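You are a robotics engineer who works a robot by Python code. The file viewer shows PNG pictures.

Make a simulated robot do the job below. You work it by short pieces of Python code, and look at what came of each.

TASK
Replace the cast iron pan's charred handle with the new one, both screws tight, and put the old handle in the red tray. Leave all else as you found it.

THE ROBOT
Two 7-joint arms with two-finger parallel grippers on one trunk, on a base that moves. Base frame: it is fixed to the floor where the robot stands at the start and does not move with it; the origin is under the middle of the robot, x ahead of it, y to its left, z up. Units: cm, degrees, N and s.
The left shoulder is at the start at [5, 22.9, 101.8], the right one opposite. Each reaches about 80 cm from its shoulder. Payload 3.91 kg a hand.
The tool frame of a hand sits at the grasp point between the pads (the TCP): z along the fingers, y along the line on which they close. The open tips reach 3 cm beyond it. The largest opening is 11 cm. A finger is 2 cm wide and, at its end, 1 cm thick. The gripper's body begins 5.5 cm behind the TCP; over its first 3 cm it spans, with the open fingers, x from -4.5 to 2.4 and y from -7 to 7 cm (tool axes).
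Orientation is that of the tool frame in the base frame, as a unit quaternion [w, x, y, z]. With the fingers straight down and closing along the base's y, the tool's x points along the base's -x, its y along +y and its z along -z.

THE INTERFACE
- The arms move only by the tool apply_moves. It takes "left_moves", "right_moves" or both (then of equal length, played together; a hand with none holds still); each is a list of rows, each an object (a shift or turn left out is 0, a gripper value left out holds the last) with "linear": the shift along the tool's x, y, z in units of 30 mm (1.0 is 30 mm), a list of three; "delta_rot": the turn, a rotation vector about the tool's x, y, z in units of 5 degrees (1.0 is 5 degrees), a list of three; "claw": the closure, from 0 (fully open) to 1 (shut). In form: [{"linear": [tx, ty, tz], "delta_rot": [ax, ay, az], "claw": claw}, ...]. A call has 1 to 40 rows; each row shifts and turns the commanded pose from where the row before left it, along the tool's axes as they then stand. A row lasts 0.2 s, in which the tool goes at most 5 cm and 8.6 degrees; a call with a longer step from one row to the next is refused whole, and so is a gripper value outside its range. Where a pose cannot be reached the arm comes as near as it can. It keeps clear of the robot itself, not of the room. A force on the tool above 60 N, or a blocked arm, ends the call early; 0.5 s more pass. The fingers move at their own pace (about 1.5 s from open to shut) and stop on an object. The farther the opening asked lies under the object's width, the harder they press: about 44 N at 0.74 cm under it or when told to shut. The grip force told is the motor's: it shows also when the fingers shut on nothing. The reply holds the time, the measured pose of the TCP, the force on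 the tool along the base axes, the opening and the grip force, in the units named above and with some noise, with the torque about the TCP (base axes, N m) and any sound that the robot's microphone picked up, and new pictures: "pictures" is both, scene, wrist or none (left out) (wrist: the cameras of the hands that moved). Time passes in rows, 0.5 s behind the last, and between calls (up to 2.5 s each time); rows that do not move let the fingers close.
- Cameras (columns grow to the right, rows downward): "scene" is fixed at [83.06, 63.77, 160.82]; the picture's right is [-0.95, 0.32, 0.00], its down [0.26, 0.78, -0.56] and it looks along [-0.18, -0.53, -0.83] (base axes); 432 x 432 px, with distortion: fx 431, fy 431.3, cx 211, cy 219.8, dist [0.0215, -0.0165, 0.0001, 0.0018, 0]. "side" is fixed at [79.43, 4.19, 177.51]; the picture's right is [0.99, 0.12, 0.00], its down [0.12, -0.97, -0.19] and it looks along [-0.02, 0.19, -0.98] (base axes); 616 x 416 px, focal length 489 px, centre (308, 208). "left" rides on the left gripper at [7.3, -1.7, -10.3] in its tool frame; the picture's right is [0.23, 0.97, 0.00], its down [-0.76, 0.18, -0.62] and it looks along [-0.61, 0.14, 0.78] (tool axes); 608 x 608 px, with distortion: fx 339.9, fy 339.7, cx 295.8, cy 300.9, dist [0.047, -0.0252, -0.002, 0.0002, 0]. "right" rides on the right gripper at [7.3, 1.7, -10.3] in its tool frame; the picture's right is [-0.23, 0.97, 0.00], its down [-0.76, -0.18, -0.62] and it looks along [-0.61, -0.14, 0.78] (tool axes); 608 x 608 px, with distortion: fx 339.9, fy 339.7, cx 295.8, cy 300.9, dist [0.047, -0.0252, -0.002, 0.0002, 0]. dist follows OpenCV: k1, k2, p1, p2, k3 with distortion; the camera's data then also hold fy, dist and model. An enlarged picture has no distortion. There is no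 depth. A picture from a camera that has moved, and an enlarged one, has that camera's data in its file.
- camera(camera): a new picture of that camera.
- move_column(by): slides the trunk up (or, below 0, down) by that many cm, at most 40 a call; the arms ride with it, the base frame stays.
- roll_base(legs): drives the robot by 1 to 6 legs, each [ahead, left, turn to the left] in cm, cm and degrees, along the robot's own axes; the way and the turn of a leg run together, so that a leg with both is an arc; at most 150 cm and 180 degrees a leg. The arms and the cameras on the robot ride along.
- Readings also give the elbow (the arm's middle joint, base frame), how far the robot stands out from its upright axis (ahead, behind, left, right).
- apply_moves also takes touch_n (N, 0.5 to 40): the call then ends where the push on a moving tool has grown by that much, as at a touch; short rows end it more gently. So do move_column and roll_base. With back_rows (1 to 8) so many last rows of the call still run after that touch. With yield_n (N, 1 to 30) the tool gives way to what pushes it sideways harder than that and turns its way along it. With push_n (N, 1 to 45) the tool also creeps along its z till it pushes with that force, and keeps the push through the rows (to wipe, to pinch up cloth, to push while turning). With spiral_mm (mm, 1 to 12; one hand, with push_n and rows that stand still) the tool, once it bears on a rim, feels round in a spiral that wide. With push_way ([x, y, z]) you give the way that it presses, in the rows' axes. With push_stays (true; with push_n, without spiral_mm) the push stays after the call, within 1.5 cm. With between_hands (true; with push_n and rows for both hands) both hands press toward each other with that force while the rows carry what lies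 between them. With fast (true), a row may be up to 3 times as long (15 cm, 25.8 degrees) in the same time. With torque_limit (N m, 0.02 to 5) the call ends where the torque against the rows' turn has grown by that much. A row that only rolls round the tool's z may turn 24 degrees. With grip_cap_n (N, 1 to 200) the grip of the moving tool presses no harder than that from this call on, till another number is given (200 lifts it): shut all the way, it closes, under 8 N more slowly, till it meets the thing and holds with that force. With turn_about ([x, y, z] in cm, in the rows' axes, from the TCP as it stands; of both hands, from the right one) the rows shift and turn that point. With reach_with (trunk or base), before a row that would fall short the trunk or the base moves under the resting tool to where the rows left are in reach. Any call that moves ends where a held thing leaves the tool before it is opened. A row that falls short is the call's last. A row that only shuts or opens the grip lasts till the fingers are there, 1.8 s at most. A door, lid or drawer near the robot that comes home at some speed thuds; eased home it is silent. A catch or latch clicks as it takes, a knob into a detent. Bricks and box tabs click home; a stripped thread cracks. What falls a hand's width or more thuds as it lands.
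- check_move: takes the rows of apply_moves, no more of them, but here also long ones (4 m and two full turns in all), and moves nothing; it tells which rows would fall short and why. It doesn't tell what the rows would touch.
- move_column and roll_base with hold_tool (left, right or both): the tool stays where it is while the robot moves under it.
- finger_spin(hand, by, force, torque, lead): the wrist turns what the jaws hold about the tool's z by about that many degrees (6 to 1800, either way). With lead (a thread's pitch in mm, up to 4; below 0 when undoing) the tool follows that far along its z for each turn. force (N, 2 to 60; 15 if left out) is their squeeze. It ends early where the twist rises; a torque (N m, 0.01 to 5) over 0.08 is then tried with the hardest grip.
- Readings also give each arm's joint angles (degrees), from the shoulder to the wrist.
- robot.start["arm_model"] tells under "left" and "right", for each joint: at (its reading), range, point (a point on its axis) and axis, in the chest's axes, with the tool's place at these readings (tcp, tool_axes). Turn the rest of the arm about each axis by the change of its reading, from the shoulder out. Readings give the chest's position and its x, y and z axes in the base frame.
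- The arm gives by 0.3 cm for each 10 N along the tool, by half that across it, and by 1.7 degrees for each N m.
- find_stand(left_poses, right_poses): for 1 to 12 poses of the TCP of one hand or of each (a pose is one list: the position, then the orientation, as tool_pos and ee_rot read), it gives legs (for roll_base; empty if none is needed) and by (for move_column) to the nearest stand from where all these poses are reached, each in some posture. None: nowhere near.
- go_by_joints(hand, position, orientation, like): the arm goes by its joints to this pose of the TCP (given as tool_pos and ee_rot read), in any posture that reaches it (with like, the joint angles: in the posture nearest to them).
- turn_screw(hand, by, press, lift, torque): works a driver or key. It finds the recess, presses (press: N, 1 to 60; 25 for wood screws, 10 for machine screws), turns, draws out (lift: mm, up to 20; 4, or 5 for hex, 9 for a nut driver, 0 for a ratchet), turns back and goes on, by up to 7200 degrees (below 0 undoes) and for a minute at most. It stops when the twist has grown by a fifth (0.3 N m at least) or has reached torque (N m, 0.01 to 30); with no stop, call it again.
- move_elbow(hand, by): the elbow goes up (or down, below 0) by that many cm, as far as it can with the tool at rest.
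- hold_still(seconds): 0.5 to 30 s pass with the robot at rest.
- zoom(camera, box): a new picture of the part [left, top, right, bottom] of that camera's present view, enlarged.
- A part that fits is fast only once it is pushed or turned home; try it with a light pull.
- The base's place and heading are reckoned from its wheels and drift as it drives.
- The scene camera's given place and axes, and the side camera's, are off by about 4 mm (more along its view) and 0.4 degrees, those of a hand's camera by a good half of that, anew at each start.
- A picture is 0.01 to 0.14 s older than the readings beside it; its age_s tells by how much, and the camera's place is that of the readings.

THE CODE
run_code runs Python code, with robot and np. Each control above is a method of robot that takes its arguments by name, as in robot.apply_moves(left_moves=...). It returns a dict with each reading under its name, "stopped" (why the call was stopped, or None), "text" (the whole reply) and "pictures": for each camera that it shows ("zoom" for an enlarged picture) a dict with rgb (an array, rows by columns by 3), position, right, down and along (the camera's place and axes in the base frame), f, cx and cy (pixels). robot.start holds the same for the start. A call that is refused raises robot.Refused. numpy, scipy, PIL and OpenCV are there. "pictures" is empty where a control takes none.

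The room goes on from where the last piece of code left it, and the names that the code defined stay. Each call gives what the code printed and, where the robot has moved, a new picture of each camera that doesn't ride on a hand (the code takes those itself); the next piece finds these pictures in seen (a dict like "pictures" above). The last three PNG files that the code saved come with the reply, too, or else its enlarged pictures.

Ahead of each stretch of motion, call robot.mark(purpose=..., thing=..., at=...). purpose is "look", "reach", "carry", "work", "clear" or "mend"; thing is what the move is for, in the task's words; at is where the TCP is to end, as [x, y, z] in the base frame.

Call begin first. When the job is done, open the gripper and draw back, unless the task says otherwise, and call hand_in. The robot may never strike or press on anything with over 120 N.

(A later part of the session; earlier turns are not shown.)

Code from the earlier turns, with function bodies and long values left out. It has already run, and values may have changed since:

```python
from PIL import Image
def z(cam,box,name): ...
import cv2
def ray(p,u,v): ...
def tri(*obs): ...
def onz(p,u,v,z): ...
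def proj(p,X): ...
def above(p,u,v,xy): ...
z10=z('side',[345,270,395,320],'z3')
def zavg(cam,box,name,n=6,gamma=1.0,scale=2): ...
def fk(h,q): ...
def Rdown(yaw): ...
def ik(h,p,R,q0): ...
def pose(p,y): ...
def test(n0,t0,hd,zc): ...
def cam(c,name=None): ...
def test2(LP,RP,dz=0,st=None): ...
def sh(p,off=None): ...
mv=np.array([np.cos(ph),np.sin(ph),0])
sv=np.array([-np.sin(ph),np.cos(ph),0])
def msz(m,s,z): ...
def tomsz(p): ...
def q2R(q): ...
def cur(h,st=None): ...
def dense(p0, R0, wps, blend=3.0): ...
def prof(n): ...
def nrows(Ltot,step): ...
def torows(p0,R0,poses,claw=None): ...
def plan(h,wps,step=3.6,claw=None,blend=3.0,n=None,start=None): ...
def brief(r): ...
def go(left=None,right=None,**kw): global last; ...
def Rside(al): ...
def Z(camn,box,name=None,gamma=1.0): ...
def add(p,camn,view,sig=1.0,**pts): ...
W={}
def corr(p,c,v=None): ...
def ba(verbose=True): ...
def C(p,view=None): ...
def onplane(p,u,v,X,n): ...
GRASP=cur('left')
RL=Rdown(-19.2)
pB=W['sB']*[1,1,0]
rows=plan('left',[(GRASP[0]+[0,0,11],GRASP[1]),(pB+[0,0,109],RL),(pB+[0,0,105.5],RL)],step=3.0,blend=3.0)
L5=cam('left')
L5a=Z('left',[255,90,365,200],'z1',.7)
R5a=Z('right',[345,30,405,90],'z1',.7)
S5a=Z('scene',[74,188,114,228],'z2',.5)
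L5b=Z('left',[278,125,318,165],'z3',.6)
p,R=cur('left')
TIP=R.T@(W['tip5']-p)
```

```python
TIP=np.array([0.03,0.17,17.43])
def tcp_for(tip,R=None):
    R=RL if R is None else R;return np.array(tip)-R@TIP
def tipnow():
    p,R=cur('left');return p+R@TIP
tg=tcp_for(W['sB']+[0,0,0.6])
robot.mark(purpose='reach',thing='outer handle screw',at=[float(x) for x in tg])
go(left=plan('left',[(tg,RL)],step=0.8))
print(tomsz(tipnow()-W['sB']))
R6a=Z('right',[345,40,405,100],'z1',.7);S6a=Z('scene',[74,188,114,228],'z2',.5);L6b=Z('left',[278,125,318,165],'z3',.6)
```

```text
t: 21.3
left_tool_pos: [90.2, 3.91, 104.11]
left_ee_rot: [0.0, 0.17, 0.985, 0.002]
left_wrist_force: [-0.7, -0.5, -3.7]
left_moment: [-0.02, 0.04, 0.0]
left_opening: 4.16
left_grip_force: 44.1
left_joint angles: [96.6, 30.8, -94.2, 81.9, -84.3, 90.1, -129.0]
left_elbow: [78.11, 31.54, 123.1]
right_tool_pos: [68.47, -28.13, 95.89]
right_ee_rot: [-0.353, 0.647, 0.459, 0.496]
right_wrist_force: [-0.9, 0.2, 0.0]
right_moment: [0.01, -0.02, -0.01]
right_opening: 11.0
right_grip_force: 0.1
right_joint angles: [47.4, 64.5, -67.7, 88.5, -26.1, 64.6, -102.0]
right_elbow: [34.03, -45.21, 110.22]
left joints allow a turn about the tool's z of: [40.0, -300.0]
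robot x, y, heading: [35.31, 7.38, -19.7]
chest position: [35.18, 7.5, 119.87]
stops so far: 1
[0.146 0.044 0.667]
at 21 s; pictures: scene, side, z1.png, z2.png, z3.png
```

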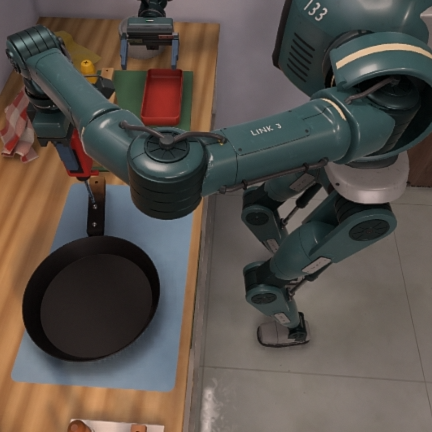

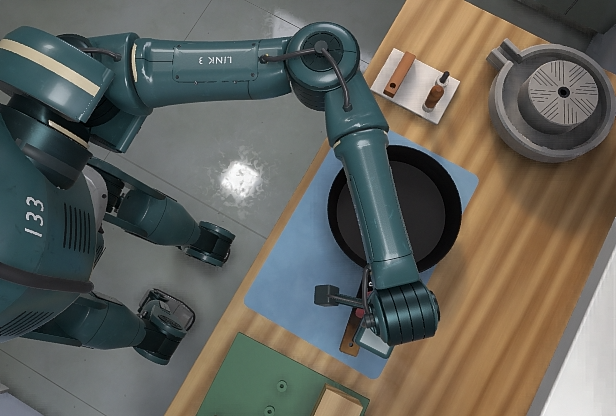

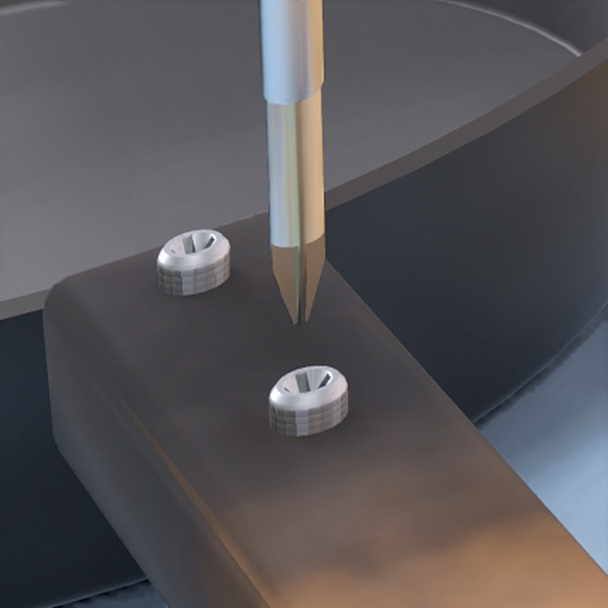

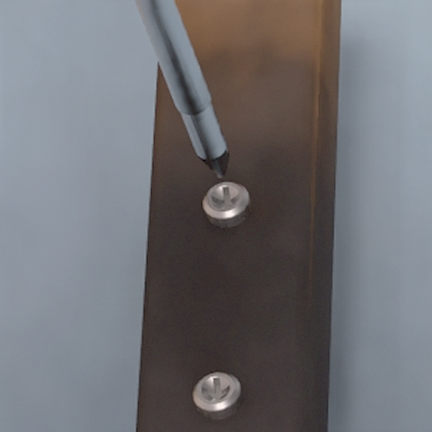

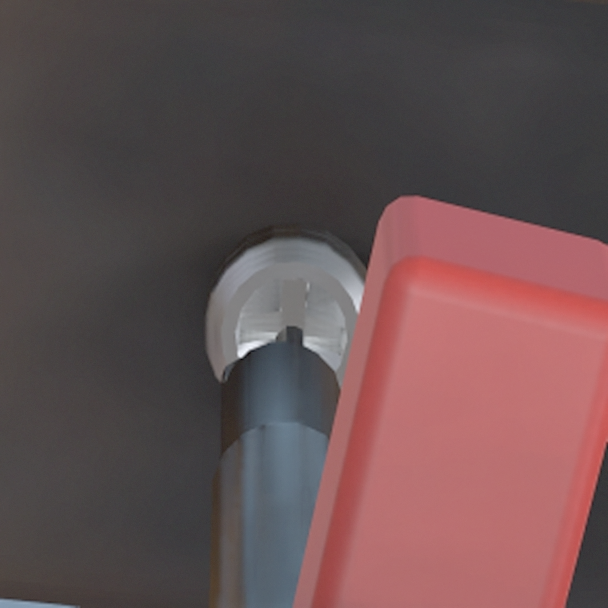

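```python
robot.mark(purpose='work',thing='outer handle screw',at=[float(x) for x in tcp_for(W['sB'])])
last=robot.turn_screw(hand='left',by=-3600,press=12,lift=4);brief(last)
print(tomsz(tipnow()-W['sB']))
R7a=Z('right',[345,40,405,100],'z1',.7);S7a=Z('scene',[74,188,114,228],'z2',.5)
```

```text
t: 40.0
left_tool_pos: [90.1, 4.07, 103.15]
left_ee_rot: [0.002, 0.146, 0.989, 0.0]
left_wrist_force: [0.1, -0.4, -6.0]
left_moment: [-0.01, 0.04, 0.11]
left_opening: 4.16
left_grip_force: 44.3
left_joint angles: [95.6, 31.4, -94.3, 83.0, -85.4, 89.1, -125.7]
left_elbow: [78.17, 31.73, 122.28]
right_tool_pos: [68.47, -28.13, 95.9]
right_ee_rot: [-0.353, 0.647, 0.459, 0.496]
right_wrist_force: [-0.4, 0.1, -0.1]
right_moment: [-0.01, 0.01, 0.03]
right_opening: 11.0
right_grip_force: 0.1
right_joint angles: [47.4, 64.5, -67.7, 88.5, -26.1, 64.6, -102.0]
right_elbow: [34.03, -45.21, 110.22]
robot x, y, heading: [35.31, 7.38, -19.7]
chest position: [35.19, 7.5, 119.87]
heard: click, click
stops so far: 1
turned: 0.0
stopped: the twist has grown
[ 0.071  0.105 -0.293]
at 40 s; pictures: scene, side, z1.png, z2.png
```

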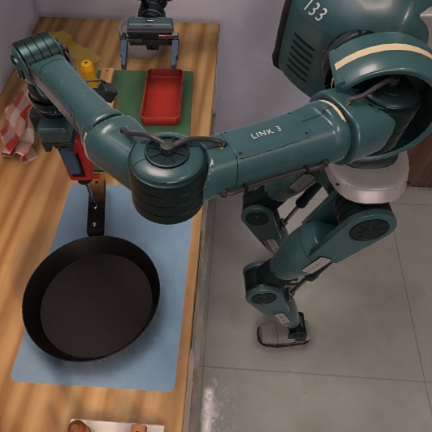

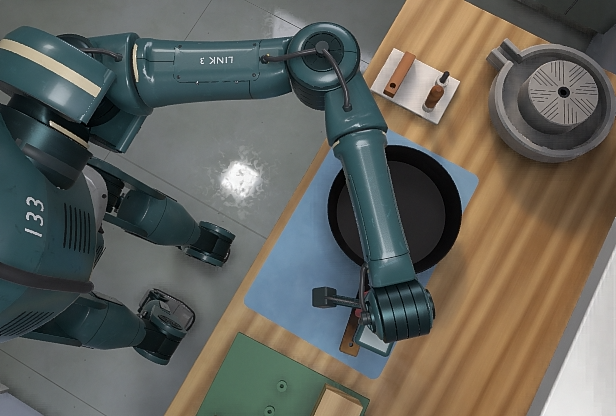

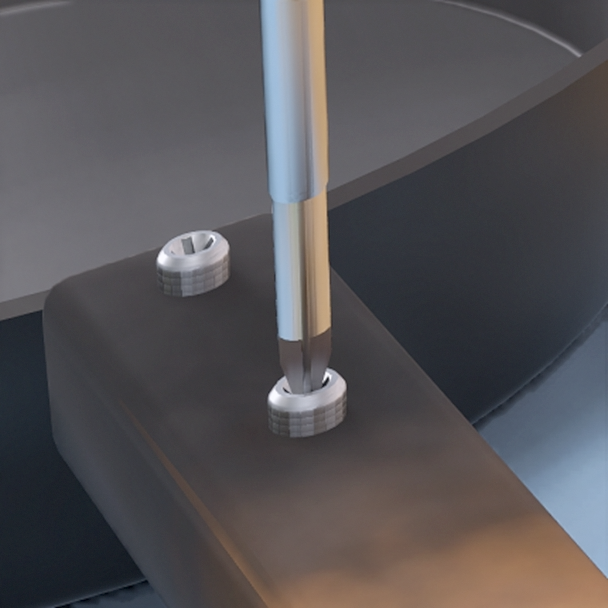

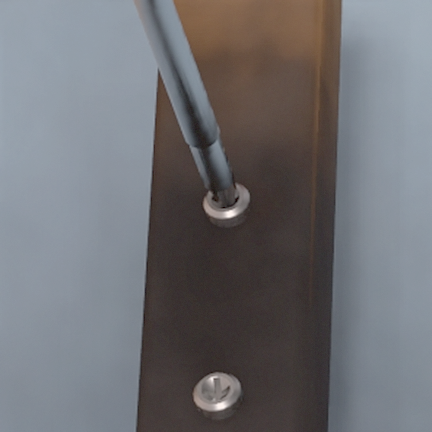

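```python
RS2=(msz(74,1,99),Rside(8))
cpt=RS2[0]+RS2[1][:,2]*1.8;cs=cpt@sv;zl=cpt[2]+7.4;print(cs,zl)
p,R=cur('left')
ll=plan('left',[(p*[1,1,0]+[0,0,zl+0.8],R),(msz(72.6,cs+7,zl),RL),(msz(72.4,cs,zl),RL)],step=3.2,blend=2.5)
rr=plan('right',[RS2],n=8)
print(robot.check_move(left_moves=ll,right_moves=rr+[{}]*(len(ll)-8))['text'])
robot.mark(purpose='reach',thing="screwdriver's direction bar",at=[float(x) for x in msz(72.4,cs,zl)])
go(left=ll,right=rr)
print(tomsz(cur('left')[0]),tomsz(cur('right')[0]))
L8=cam('left');R8=cam('right')
```

```text
2.782482523734832 106.14948841827189
every row is in reach
t: 43.3
left_tool_pos: [69.23, -21.44, 106.18]
left_ee_rot: [0.0, 0.167, 0.986, 0.004]
left_wrist_force: [0.3, -0.4, -2.7]
left_moment: [-0.05, -0.03, -0.01]
left_opening: 4.16
left_grip_force: 44.4
left_joint angles: [98.9, -14.4, -90.9, 64.7, -80.9, 91.2, -100.5]
left_elbow: [71.67, 8.32, 124.36]
right_tool_pos: [70.12, -23.52, 99.16]
right_ee_rot: [-0.381, 0.613, 0.438, 0.536]
right_wrist_force: [-0.9, -0.6, -0.2]
right_moment: [-0.01, -0.02, 0.01]
right_opening: 11.0
right_grip_force: 0.0
right_joint angles: [46.4, 61.2, -65.1, 93.6, -22.3, 59.5, -100.5]
right_elbow: [34.96, -44.77, 109.28]
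left joints allow a turn about the tool's z of: [70.0, -280.0]
right joints allow a turn about the tool's z of: [310.0, -100.0]
robot x, y, heading: [35.31, 7.38, -19.7]
chest position: [35.16, 7.47, 119.86]
stops so far: 1
[ 72.43   2.52 106.18] [73.955  0.848 99.16 ]
at 43 s; pictures: scene, side, left.png, right.png
```

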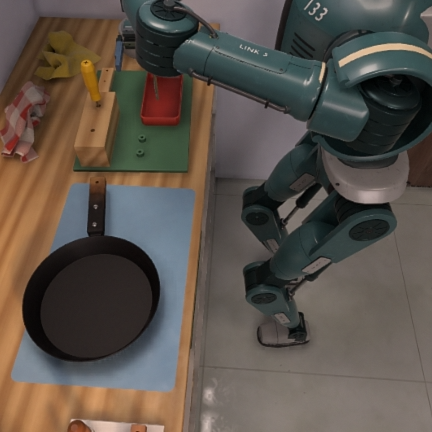

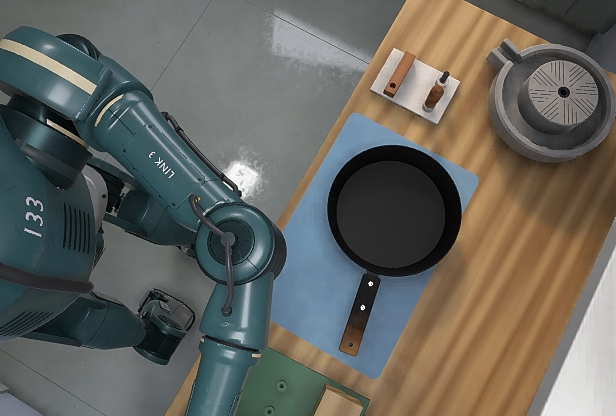

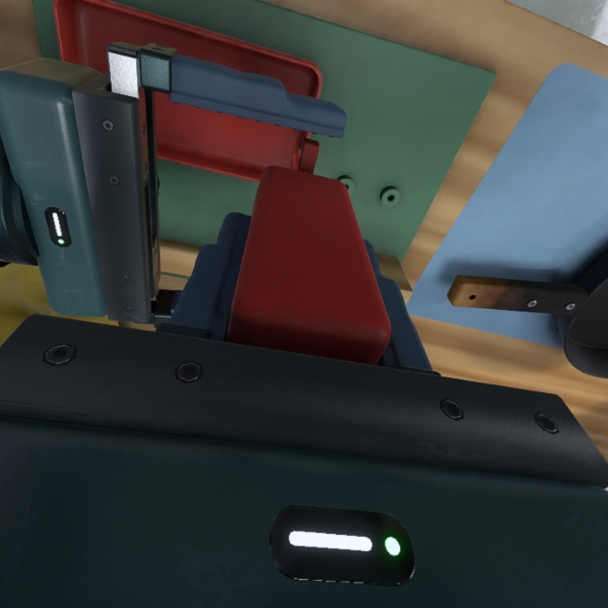

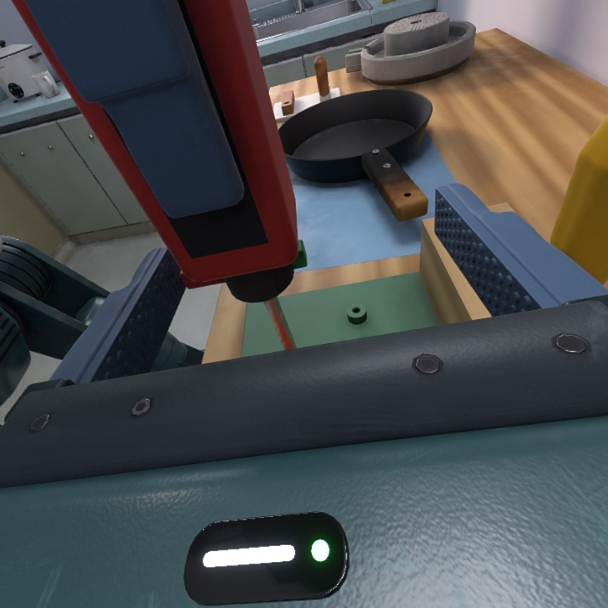

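```python
p,R=cur('left');tg=p-mv*1.85
robot.mark(purpose='work',thing="screwdriver's direction bar",at=[float(x) for x in tg])
go(left=plan('left',[(tg,R)],step=0.3),touch_n=9)
print(tomsz(cur('left')[0]),tomsz(cur('right')[0]))
L9=cam('left');R9=cam('right')
```

```text
t: 45.8
left_tool_pos: [67.66, -20.8, 106.17]
left_ee_rot: [0.005, 0.165, 0.986, 0.002]
left_wrist_force: [5.0, -1.2, -3.8]
left_moment: [-0.07, -0.19, 0.06]
left_opening: 4.16
left_grip_force: 43.8
left_joint angles: [99.3, -13.3, -90.8, 69.9, -81.1, 90.6, -96.2]
left_elbow: [72.04, 9.05, 124.44]
right_tool_pos: [70.12, -23.33, 99.08]
right_ee_rot: [-0.381, 0.613, 0.438, 0.536]
right_wrist_force: [-3.0, -0.2, 0.7]
right_moment: [-0.04, 0.0, 0.0]
right_opening: 11.0
right_grip_force: 0.3
right_joint angles: [46.3, 61.2, -65.2, 93.8, -22.3, 59.4, -100.6]
right_elbow: [35.25, -45.03, 108.93]
left joints allow a turn about the tool's z of: [70.0, -280.0]
robot x, y, heading: [35.31, 7.38, -19.7]
chest position: [35.17, 7.5, 119.86]
heard: click
stops so far: 1
[ 70.737   2.608 106.17 ] [73.892  1.028 99.08 ]
at 46 s; pictures: scene, side, left.png, right.png
```

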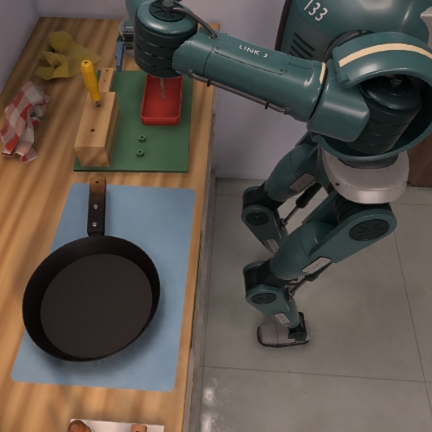

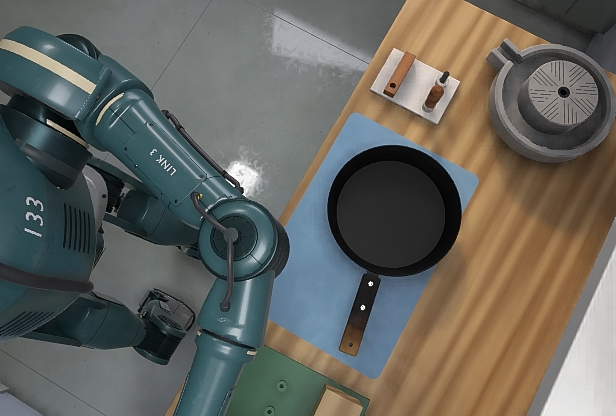

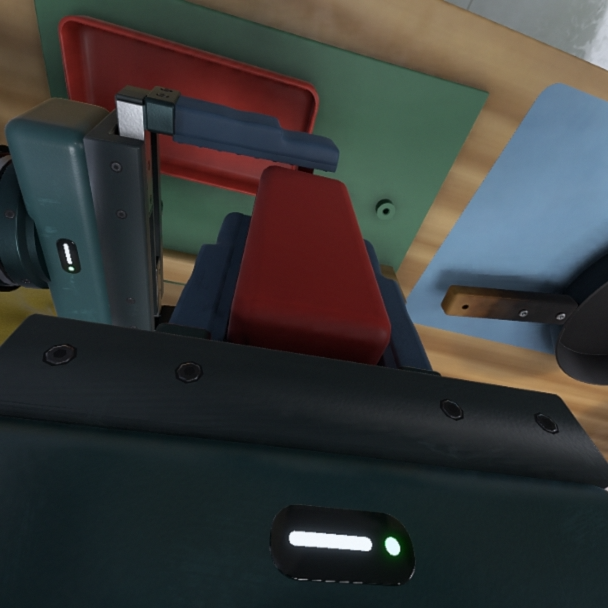

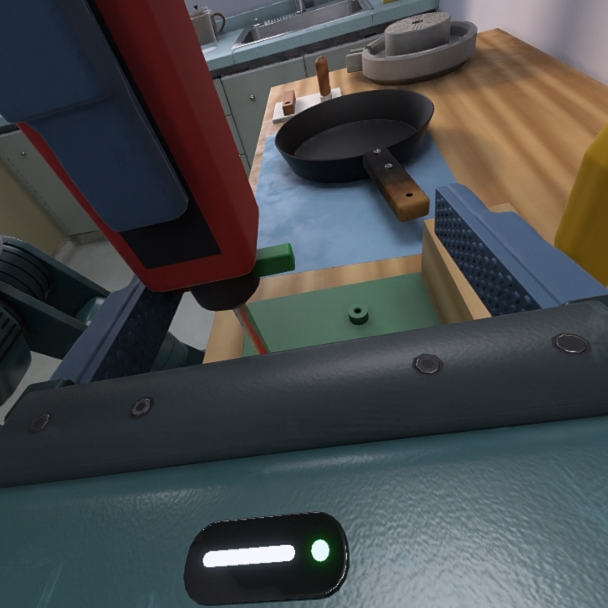

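```python
D9=Z('side',[345,270,395,320],'z1')
def blob(p,u,v,rad,bright=True,thr=None):
    g=p['rgb'].astype(float).mean(2)
    for it in range(3):
        yy,xx=np.mgrid[:g.shape[0],:g.shape[1]];k=(xx-u)**2+(yy-v)**2<rad**2
        t=thr if thr is not None else (np.percentile(g[k],5)+np.percentile(g[k],95))/2
        m=(k&((g>t) if bright else (g<t))).astype(np.uint8)
        hull=cv2.convexHull(np.argwhere(m)[:,::-1].astype(np.int32));M=cv2.moments(hull);u,v=M['m10']/M['m00'],M['m01']/M['m00']
    return u,v
z10['cam']='side'
for nm,(u,v) in dict(sA=(317,116),sB=(252,314)).items():
    a=blob(z10,u,v,32);b=blob(D9,u,v,32);print(nm,a,b,tomsz(onz(C(D9),*b,86.01)-onz(C(z10),*a,86.01)))
d=np.abs(L9['rgb'].astype(int)-L5['rgb'].astype(int));Image.fromarray(np.clip(d*3,0,255).astype(np.uint8)[130:400,170:440]).resize((810,810)).save('z2.png')
```

```text
sA (316.80106571936057, 115.28557331754489) (313.7889944576405, 114.2953285827395) [-0.069 -0.01   0.   ]
sB (252.4813748079877, 314.32296466973884) (248.88310185185185, 312.7806712962963) [-0.085 -0.005  0.   ]
at 46 s; pictures: z1.png, z2.png
```

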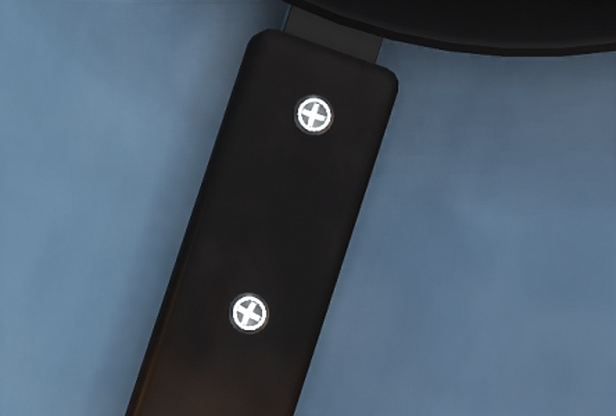

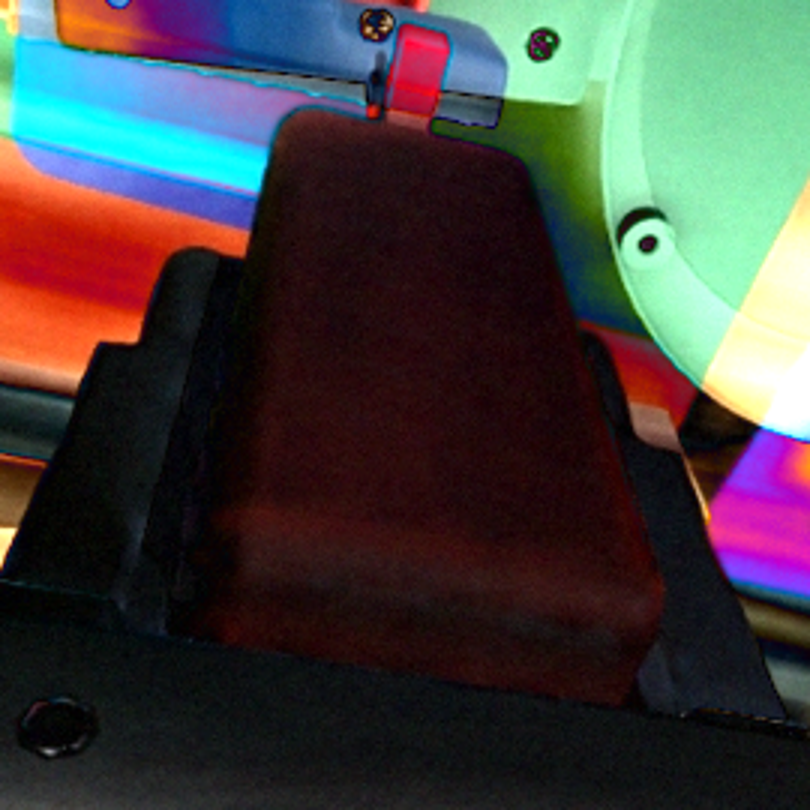

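```python
SA=W['sA']-mv*0.07;SB=W['sB']-mv*0.085
st=(tg,R)
t2=tcp_for(SB+[0,0,0.7])
robot.mark(purpose='reach',thing='outer handle screw',at=[float(x) for x in t2])
go(left=plan('left',[(msz(72.3,5,106.2),RL),(msz(74.5,12,106.5),RL),(t2+[0,0,2.5],RL),(t2,RL)],step=3.4,blend=2.0,start=st))
print(tomsz(tipnow()-SB))
def zat(camn,X,half,name=None,gamma=1.0):
    p=dict(robot.camera(camera=camn)['pictures'][camn]);p['cam']=camn;u,v=proj(C(p),X)
    H,Wd=p['rgb'].shape[:2];u=np.clip(u,half,Wd-half);v=np.clip(v,half,H-half)
    return Z(camn,[u-half,v-half,u+half,v+half],name,gamma)
def look3(X,hr=30,hs=20,hl=20):
    return zat('right',X+[0,0,1],hr,'z1',.7),zat('scene',X+[0,0,1],hs,'z2',.5),Z('left',[298-hl,145-hl,298+hl,145+hl],'z3',.6)
Ra_,Sa_,La_=look3(SB)
```

```text
t: 49.0
left_tool_pos: [89.95, 4.35, 103.93]
left_ee_rot: [0.0, 0.167, 0.986, -0.003]
left_wrist_force: [-0.5, -0.1, -3.8]
left_moment: [-0.05, 0.04, 0.03]
left_opening: 4.16
left_grip_force: 43.9
left_joint angles: [95.9, 31.9, -93.3, 83.1, -84.8, 90.2, -128.5]
left_elbow: [78.25, 32.13, 122.41]
right_tool_pos: [70.26, -23.5, 99.19]
right_ee_rot: [-0.381, 0.613, 0.438, 0.535]
right_wrist_force: [-0.1, -0.1, -0.5]
right_moment: [0.03, -0.01, 0.0]
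right_opening: 11.0
right_grip_force: 0.0
right_joint angles: [46.4, 61.2, -65.2, 93.5, -22.4, 59.5, -100.5]
right_elbow: [35.25, -45.03, 108.93]
left joints allow a turn about the tool's z of: [40.0, -300.0]
robot x, y, heading: [35.31, 7.38, -19.7]
chest position: [35.18, 7.5, 119.87]
stops so far: 1
[-0.122  0.205  0.486]
at 49 s; pictures: scene, side, z1.png, z2.png, z3.png
```

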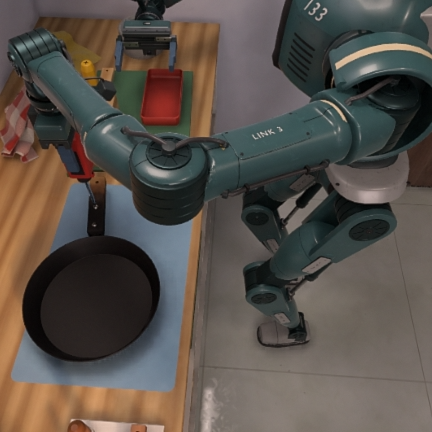

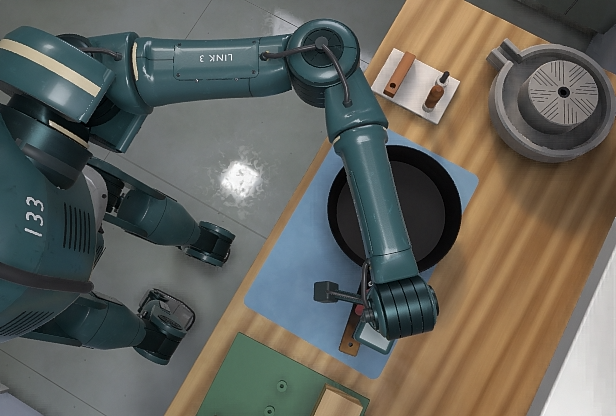

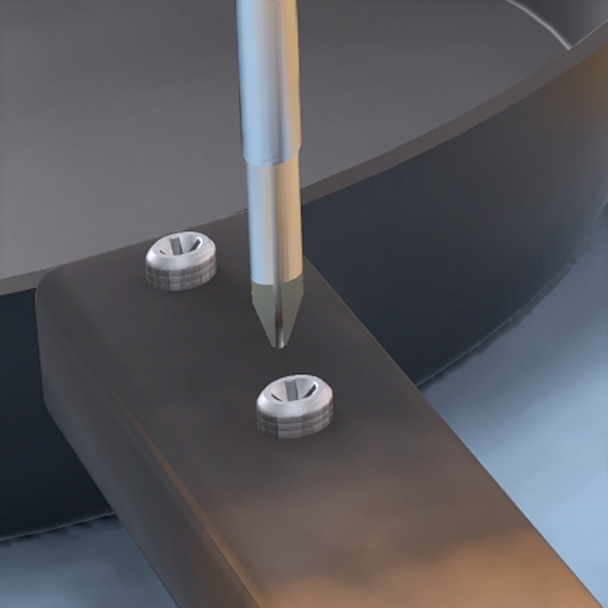

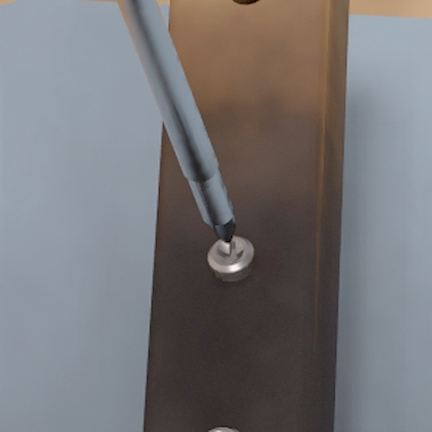

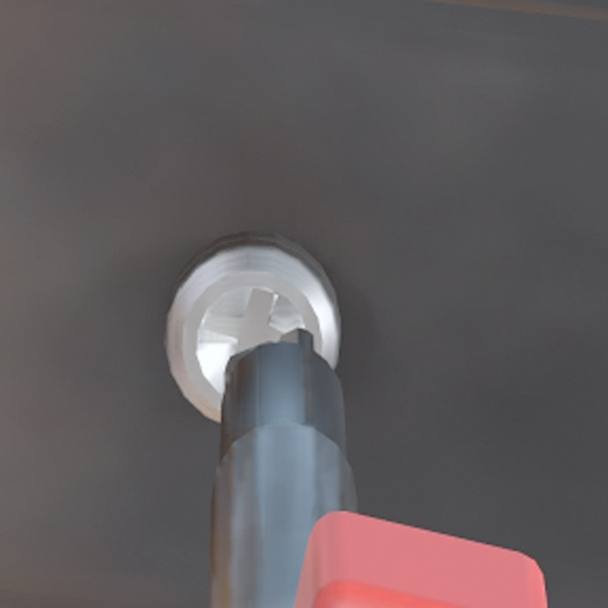

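```python
def rel(obs_tip,obs_ref):
    a,ea=tri(*[(C(p),u,v) for p,u,v in obs_tip]);b,eb=tri(*[(C(p),u,v) for p,u,v in obs_ref]);print('tip',tomsz(a),ea,'ref',tomsz(b),eb,'rel',tomsz(a-b));return a-b
d=rel([(Ra_,279,347),(Sa_,228.5,243),(La_,283,355)],[(Ra_,294.5,389),(Sa_,230,251),(La_,252,345)])
p,R=cur('left');tg=p-d*[1,1,0]
robot.mark(purpose='work',thing='outer handle screw',at=[float(x) for x in tcp_for(SB)])
go(left=plan('left',[(tg,R)],step=1))
last=robot.turn_screw(hand='left',by=-3600,press=12,lift=4);brief(last)
print(tomsz(tipnow()-SB))
Ra_,Sa_,La_=look3(SB)
```

```text
tip [83.393 33.662 86.477] [0.061, 0.127, 0.08] ref [83.514 33.508 85.978] [0.044, 0.113, 0.076] rel [-0.121  0.154  0.499]
t: 49.5
left_tool_pos: [90.05, 4.18, 104.08]
left_ee_rot: [0.0, 0.167, 0.986, -0.003]
left_wrist_force: [0.3, 0.4, -3.3]
left_moment: [0.01, -0.01, -0.02]
left_opening: 4.16
left_grip_force: 43.8
left_joint angles: [95.9, 31.5, -93.2, 82.6, -84.8, 90.3, -128.5]
left_elbow: [78.24, 31.74, 122.49]
right_tool_pos: [70.27, -23.51, 99.18]
right_ee_rot: [-0.38, 0.614, 0.437, 0.537]
right_wrist_force: [-0.4, 0.5, 0.5]
right_moment: [-0.02, -0.04, 0.0]
right_opening: 11.0
right_grip_force: 0.1
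right_joint angles: [46.4, 61.2, -65.2, 93.5, -22.4, 59.5, -100.5]
right_elbow: [35.25, -45.03, 108.93]
left joints allow a turn about the tool's z of: [40.0, -300.0]
robot x, y, heading: [35.31, 7.38, -19.7]
chest position: [35.18, 7.49, 119.87]
stops so far: 1
t: 72.5
left_tool_pos: [89.67, 4.25, 103.63]
left_ee_rot: [0.01, 0.166, 0.986, -0.004]
left_wrist_force: [-0.6, -0.3, -4.2]
left_moment: [-0.01, 0.01, -0.02]
left_opening: 4.16
left_grip_force: 44.0
left_joint angles: [95.4, 32.5, -93.0, 84.8, -86.3, 89.4, -127.3]
left_elbow: [78.19, 32.36, 122.49]
right_tool_pos: [70.26, -23.51, 99.2]
right_ee_rot: [-0.38, 0.614, 0.437, 0.536]
right_wrist_force: [0.4, 0.2, -0.5]
right_moment: [0.0, 0.0, -0.02]
right_opening: 11.0
right_grip_force: 0.0
right_joint angles: [46.4, 61.2, -65.1, 93.6, -22.3, 59.5, -100.5]
right_elbow: [35.06, -44.7, 109.15]
robot x, y, heading: [35.31, 7.38, -19.7]
chest position: [35.18, 7.5, 119.87]
stops so far: 1
turned: 0.0
stopped: it comes no further out
[-0.004  0.043  0.189]
at 73 s; pictures: scene, side, z1.png, z2.png, z3.png
```

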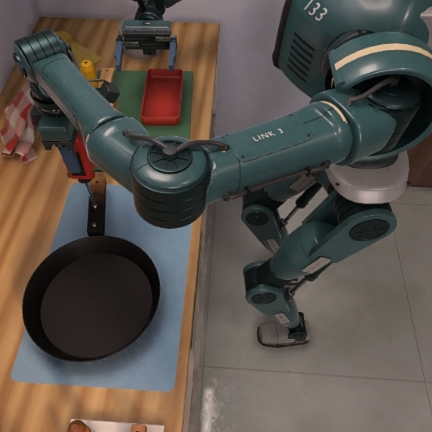

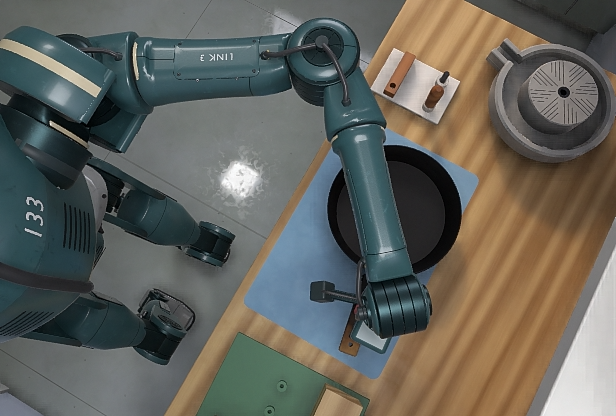

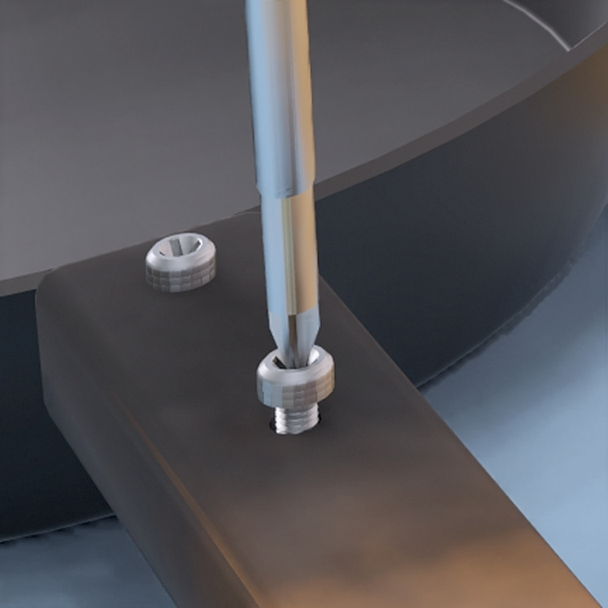

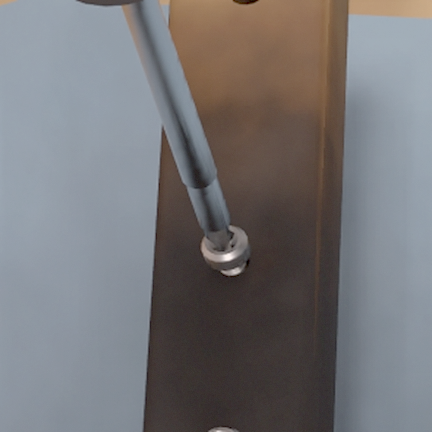

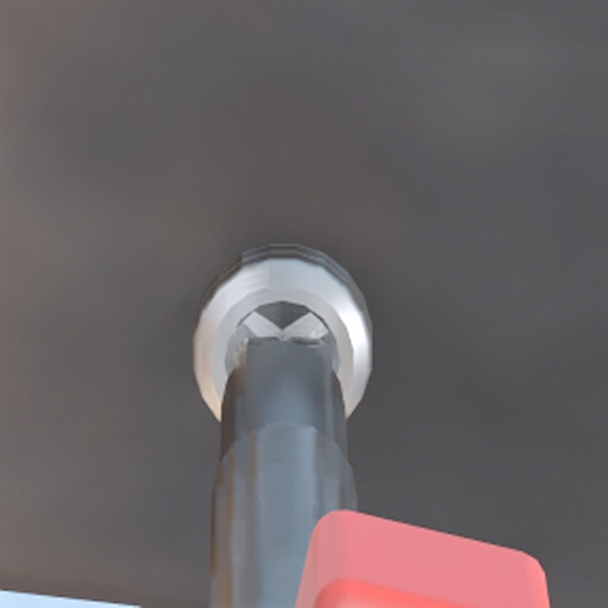

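```python
tp=tipnow();tg=tcp_for(tp+[0,0,3.0])
robot.mark(purpose='carry',thing='outer handle screw',at=[float(x) for x in tcp_for(W['cup1']+[0,0,0.5])])
go(left=plan('left',[(tg,RL)],step=0.35))
print(tomsz(tipnow()-SB))
Ra_,Sa_,La_=look3(SB+[0,0,0.7])
```

```text
t: 75.5
left_tool_pos: [90.11, 4.14, 106.69]
left_ee_rot: [0.002, 0.167, 0.986, -0.003]
left_wrist_force: [0.5, 0.4, -3.1]
left_moment: [-0.04, 0.04, -0.03]
left_opening: 4.16
left_grip_force: 44.1
left_joint angles: [97.9, 31.4, -91.4, 82.1, -83.7, 93.2, -128.7]
left_elbow: [78.39, 32.2, 123.58]
right_tool_pos: [70.26, -23.5, 99.19]
right_ee_rot: [-0.381, 0.613, 0.438, 0.535]
right_wrist_force: [-0.4, 0.4, -0.3]
right_moment: [0.01, -0.01, -0.01]
right_opening: 11.0
right_grip_force: 0.1
right_joint angles: [46.4, 61.2, -65.2, 93.5, -22.4, 59.5, -100.5]
right_elbow: [35.06, -44.52, 109.06]
left joints allow a turn about the tool's z of: [40.0, -300.0]
robot x, y, heading: [35.31, 7.38, -19.7]
chest position: [35.18, 7.5, 119.87]
stops so far: 1
[0.167 0.071 3.246]
at 75 s; pictures: scene, side, z1.png, z2.png, z3.png
```

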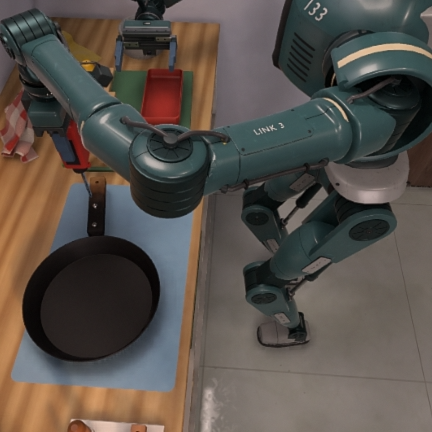

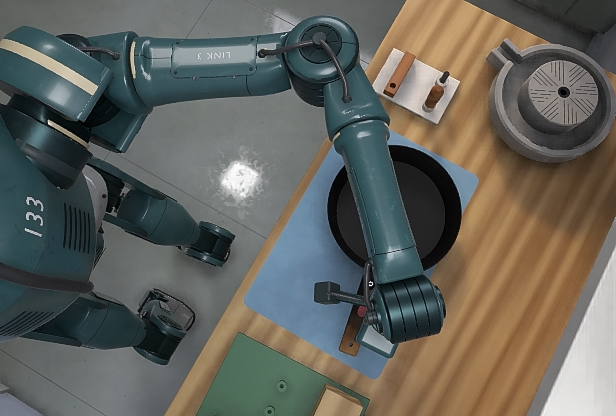

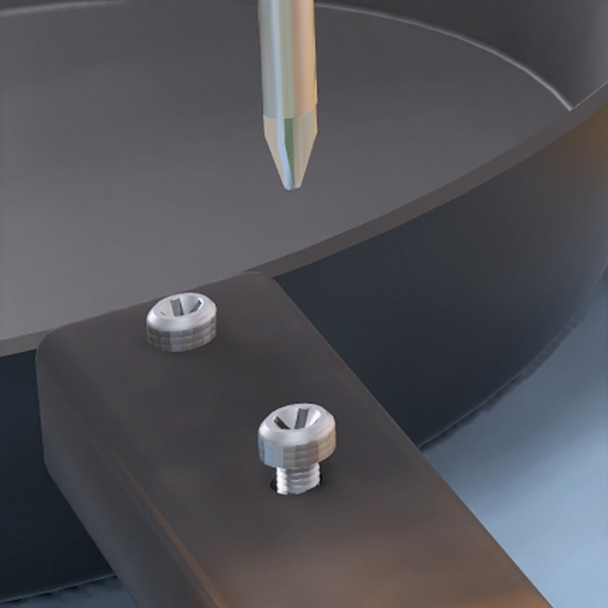

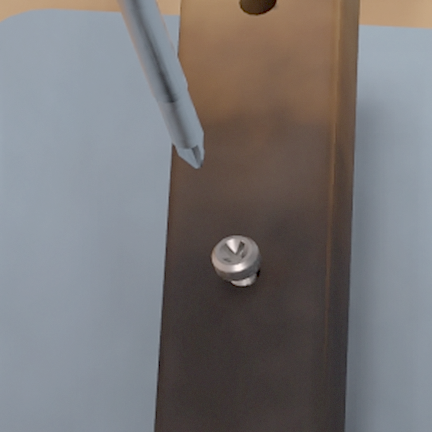

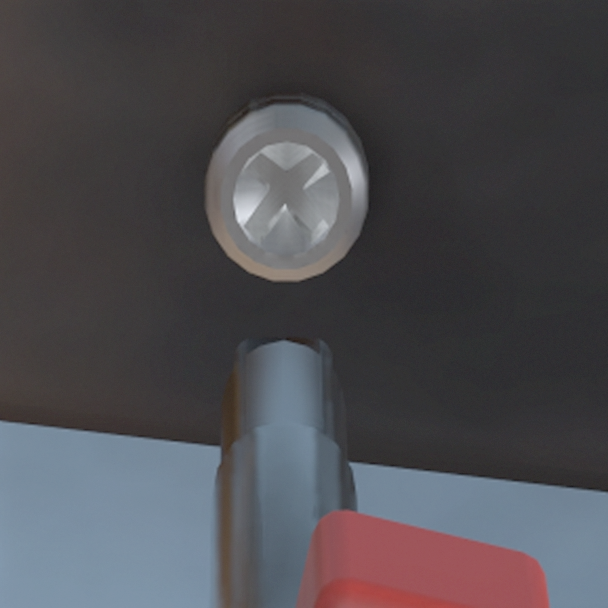

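```python
d=rel([(Ra_,292,189),(Sa_,197,167),(La_,285,355)],[(Ra_,297,418),(Sa_,235,250),(La_,286,198)])
p,R=cur('left');tg=p-d+[0,0,0.55]
robot.mark(purpose='mend',thing='outer handle screw',at=[float(x) for x in tg])
go(left=plan('left',[(tg,R)],step=1))
print(tomsz(tipnow()-SB))
last=robot.turn_screw(hand='left',by=-360,press=5,lift=20);brief(last)
print(tomsz(tipnow()-SB))
Ra_,Sa_,La_=look3(SB+[0,0,0.7])
```

```text
tip [83.639 33.61  89.158] [0.086, 0.099, 0.016] ref [83.571 33.578 86.385] [0.063, 0.073, 0.027] rel [0.068 0.032 2.773]
t: 76.6
left_tool_pos: [90.03, 4.13, 104.35]
left_ee_rot: [0.001, 0.167, 0.986, -0.002]
left_wrist_force: [-0.2, 0.2, -3.6]
left_moment: [0.01, 0.04, 0.0]
left_opening: 4.16
left_grip_force: 43.6
left_joint angles: [95.8, 31.7, -92.3, 83.0, -85.3, 91.0, -128.3]
left_elbow: [78.07, 32.15, 122.44]
right_tool_pos: [70.26, -23.5, 99.19]
right_ee_rot: [-0.381, 0.613, 0.438, 0.535]
right_wrist_force: [0.5, -0.6, 0.8]
right_moment: [-0.01, 0.01, 0.04]
right_opening: 11.0
right_grip_force: 0.0
right_joint angles: [46.4, 61.2, -65.2, 93.5, -22.4, 59.5, -100.5]
right_elbow: [35.06, -44.52, 109.06]
left joints allow a turn about the tool's z of: [40.0, -300.0]
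robot x, y, heading: [35.31, 7.38, -19.7]
chest position: [35.18, 7.5, 119.87]
stops so far: 1
[0.054 0.064 0.906]
t: 168.8
left_tool_pos: [89.75, 4.06, 103.91]
left_ee_rot: [0.008, -0.399, 0.917, 0.0]
left_wrist_force: [-1.3, 0.9, -3.9]
left_moment: [-0.02, -0.03, 0.0]
left_opening: 4.16
left_grip_force: 44.3
left_joint angles: [94.2, 31.7, -90.9, 84.0, -87.4, 91.8, -61.1]
left_elbow: [78.56, 31.85, 121.98]
right_tool_pos: [70.26, -23.51, 99.19]
right_ee_rot: [-0.381, 0.613, 0.438, 0.535]
right_wrist_force: [-0.4, 0.4, 0.3]
right_moment: [-0.04, -0.02, 0.0]
right_opening: 11.0
right_grip_force: 0.0
right_joint angles: [46.4, 61.2, -65.2, 93.5, -22.3, 59.5, -100.5]
right_elbow: [35.06, -44.52, 109.06]
robot x, y, heading: [35.31, 7.38, -19.7]
chest position: [35.18, 7.5, 119.87]
stops so far: 1
turned: 0.0
stopped: the bit has found no recess
[-0.166  0.029  0.467]
at 169 s; pictures: scene, side, z1.png, z2.png, z3.png
```

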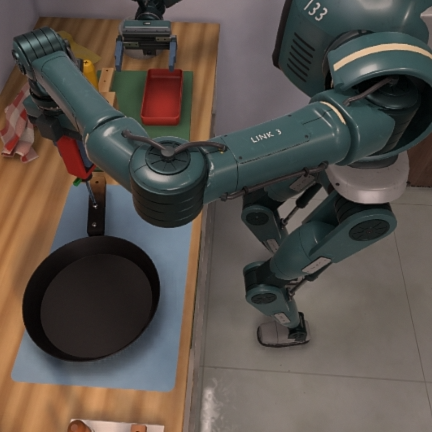

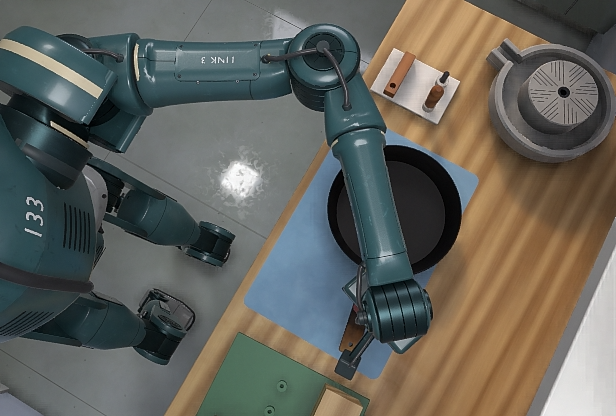

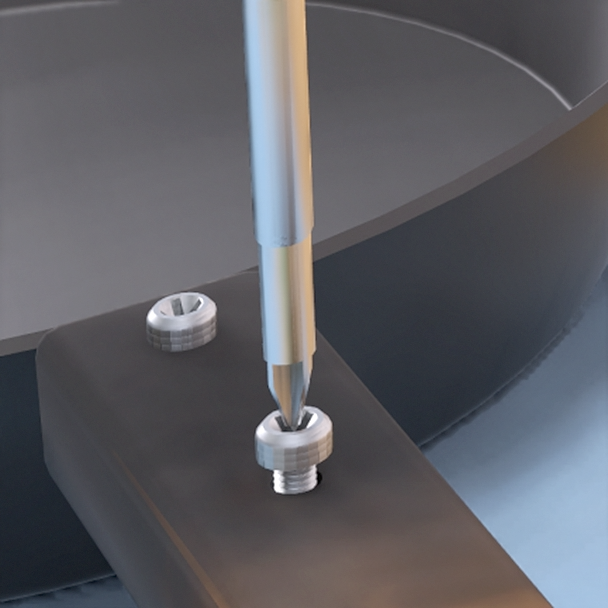

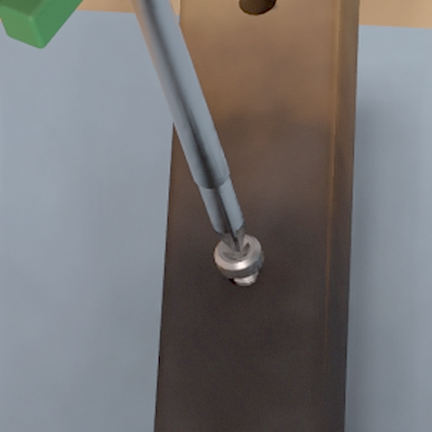

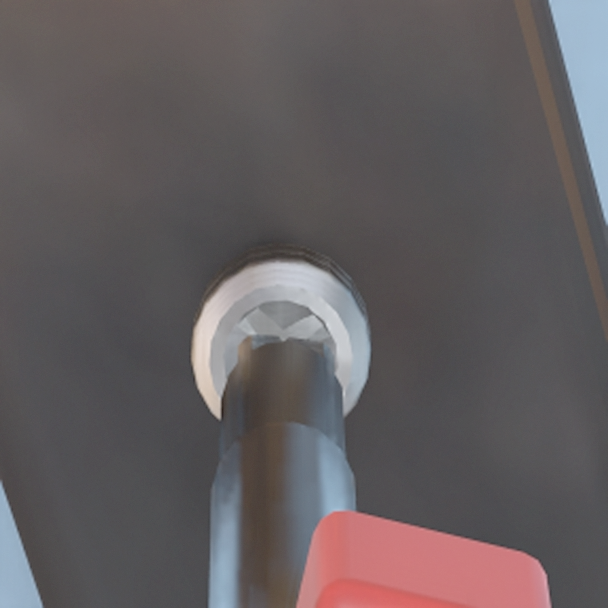

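```python
last=robot.hold_still(seconds=1.5);brief(last)
a=zat('right',SB+[0,0,.3],12,'z1',.7);b=zat('scene',SB+[0,0,.3],9,'z2',.5)
```

```text
t: 170.3
left_tool_pos: [89.75, 4.07, 103.9]
left_ee_rot: [0.008, -0.399, 0.917, 0.0]
left_wrist_force: [0.1, -0.4, -3.3]
left_mean force: [-0.19, 0.26, -3.2]
left_moment: [-0.02, -0.01, -0.02]
left_opening: 4.16
left_grip_force: 43.9
left_joint angles: [94.2, 31.7, -90.9, 84.0, -87.4, 91.8, -61.1]
left_elbow: [78.56, 31.85, 121.98]
right_tool_pos: [70.26, -23.5, 99.19]
right_ee_rot: [-0.381, 0.613, 0.438, 0.535]
right_wrist_force: [0.3, 0.2, 0.2]
right_mean force: [0.06, -0.14, -0.4]
right_moment: [-0.01, 0.01, 0.0]
right_opening: 11.0
right_grip_force: 0.0
right_joint angles: [46.4, 61.2, -65.2, 93.5, -22.4, 59.5, -100.5]
right_elbow: [35.06, -44.52, 109.06]
robot x, y, heading: [35.31, 7.38, -19.7]
chest position: [35.18, 7.5, 119.87]
stops so far: 1
at 170 s; pictures: scene, side, z1.png, z2.png
```

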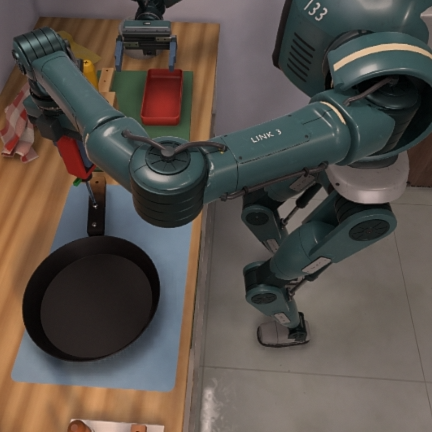

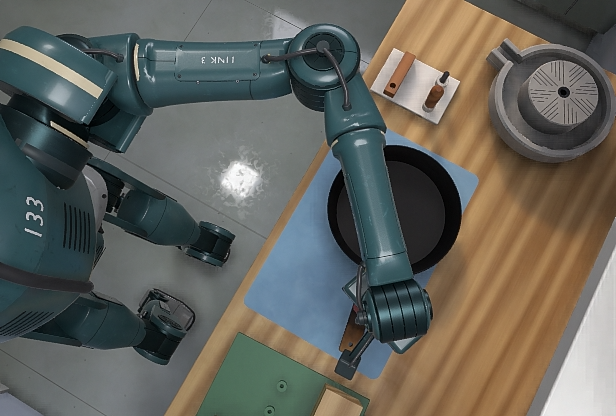

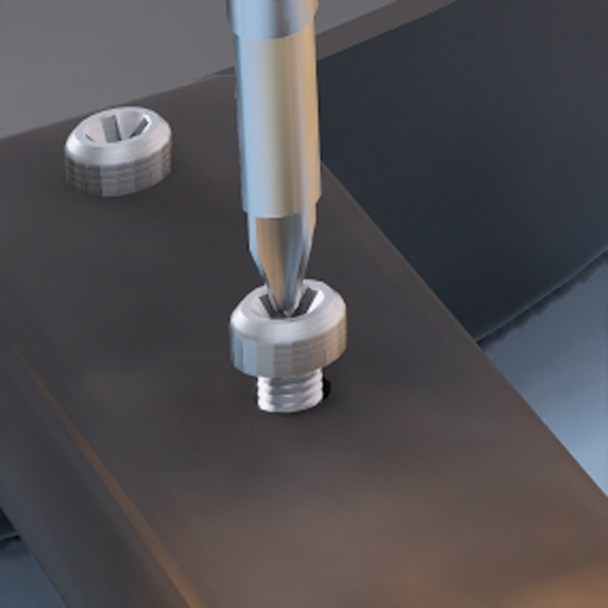

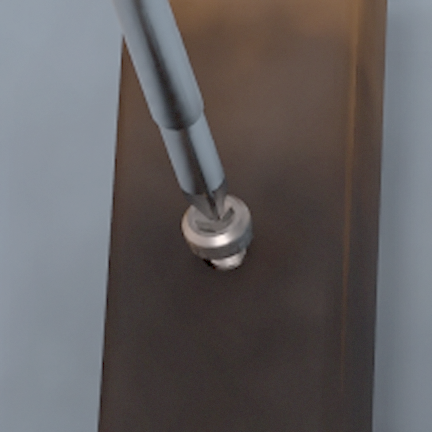

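```python
def brief(r,keys=None):
    skip=('stands out','chest','trunk travel','robot x','left joints allow','right joints allow','left_elbow','right_elbow')
    if keys: skip=skip+keys
    print('\n'.join(l for l in r['text'].split('\n') if not l.startswith(skip)))
def lin(h,dv,n):
    p,R=cur(h);return [{'linear':[float(x) for x in R.T@np.array(dv)/3/n]} for i in range(n)]
robot.mark(purpose='mend',thing='outer handle screw',at=[float(x) for x in cur('left')[0]+[0,0,2.2]])
go(left=lin('left',mv*0.05+[0,0,-0.1],1)+lin('left',[0,0,-0.45],9),touch_n=2.5)
print(tomsz(tipnow()-SB))
a=zat('right',SB+[0,0,.3],12,'z1',.7);b=zat('scene',SB+[0,0,.3],9,'z2',.5);c=Z('left',[278,125,318,165],'z3',.6)
```

```text
t: 172.3
left_tool_pos: [89.77, 4.18, 103.52]
left_ee_rot: [0.008, -0.399, 0.917, 0.0]
left_wrist_force: [-0.2, 1.1, -3.2]
left_moment: [0.01, 0.03, 0.02]
left_opening: 4.16
left_grip_force: 43.6
left_joint angles: [93.9, 31.6, -91.0, 83.8, -87.6, 91.5, -61.2]
right_tool_pos: [70.26, -23.5, 99.19]
right_ee_rot: [-0.381, 0.613, 0.438, 0.536]
right_wrist_force: [0.0, -0.3, 0.2]
right_moment: [0.0, 0.03, -0.04]
right_opening: 11.0
right_grip_force: 0.1
right_joint angles: [46.4, 61.2, -65.2, 93.5, -22.4, 59.5, -100.5]
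stops so far: 1
stopped in row 7 (left hand): the force on the tool changed by as much as was asked; the commanded pose now lies on the row's line, as far along as the tool got
[-0.186  0.149  0.077]
at 172 s; pictures: scene, side, z1.png, z2.png, z3.png
```

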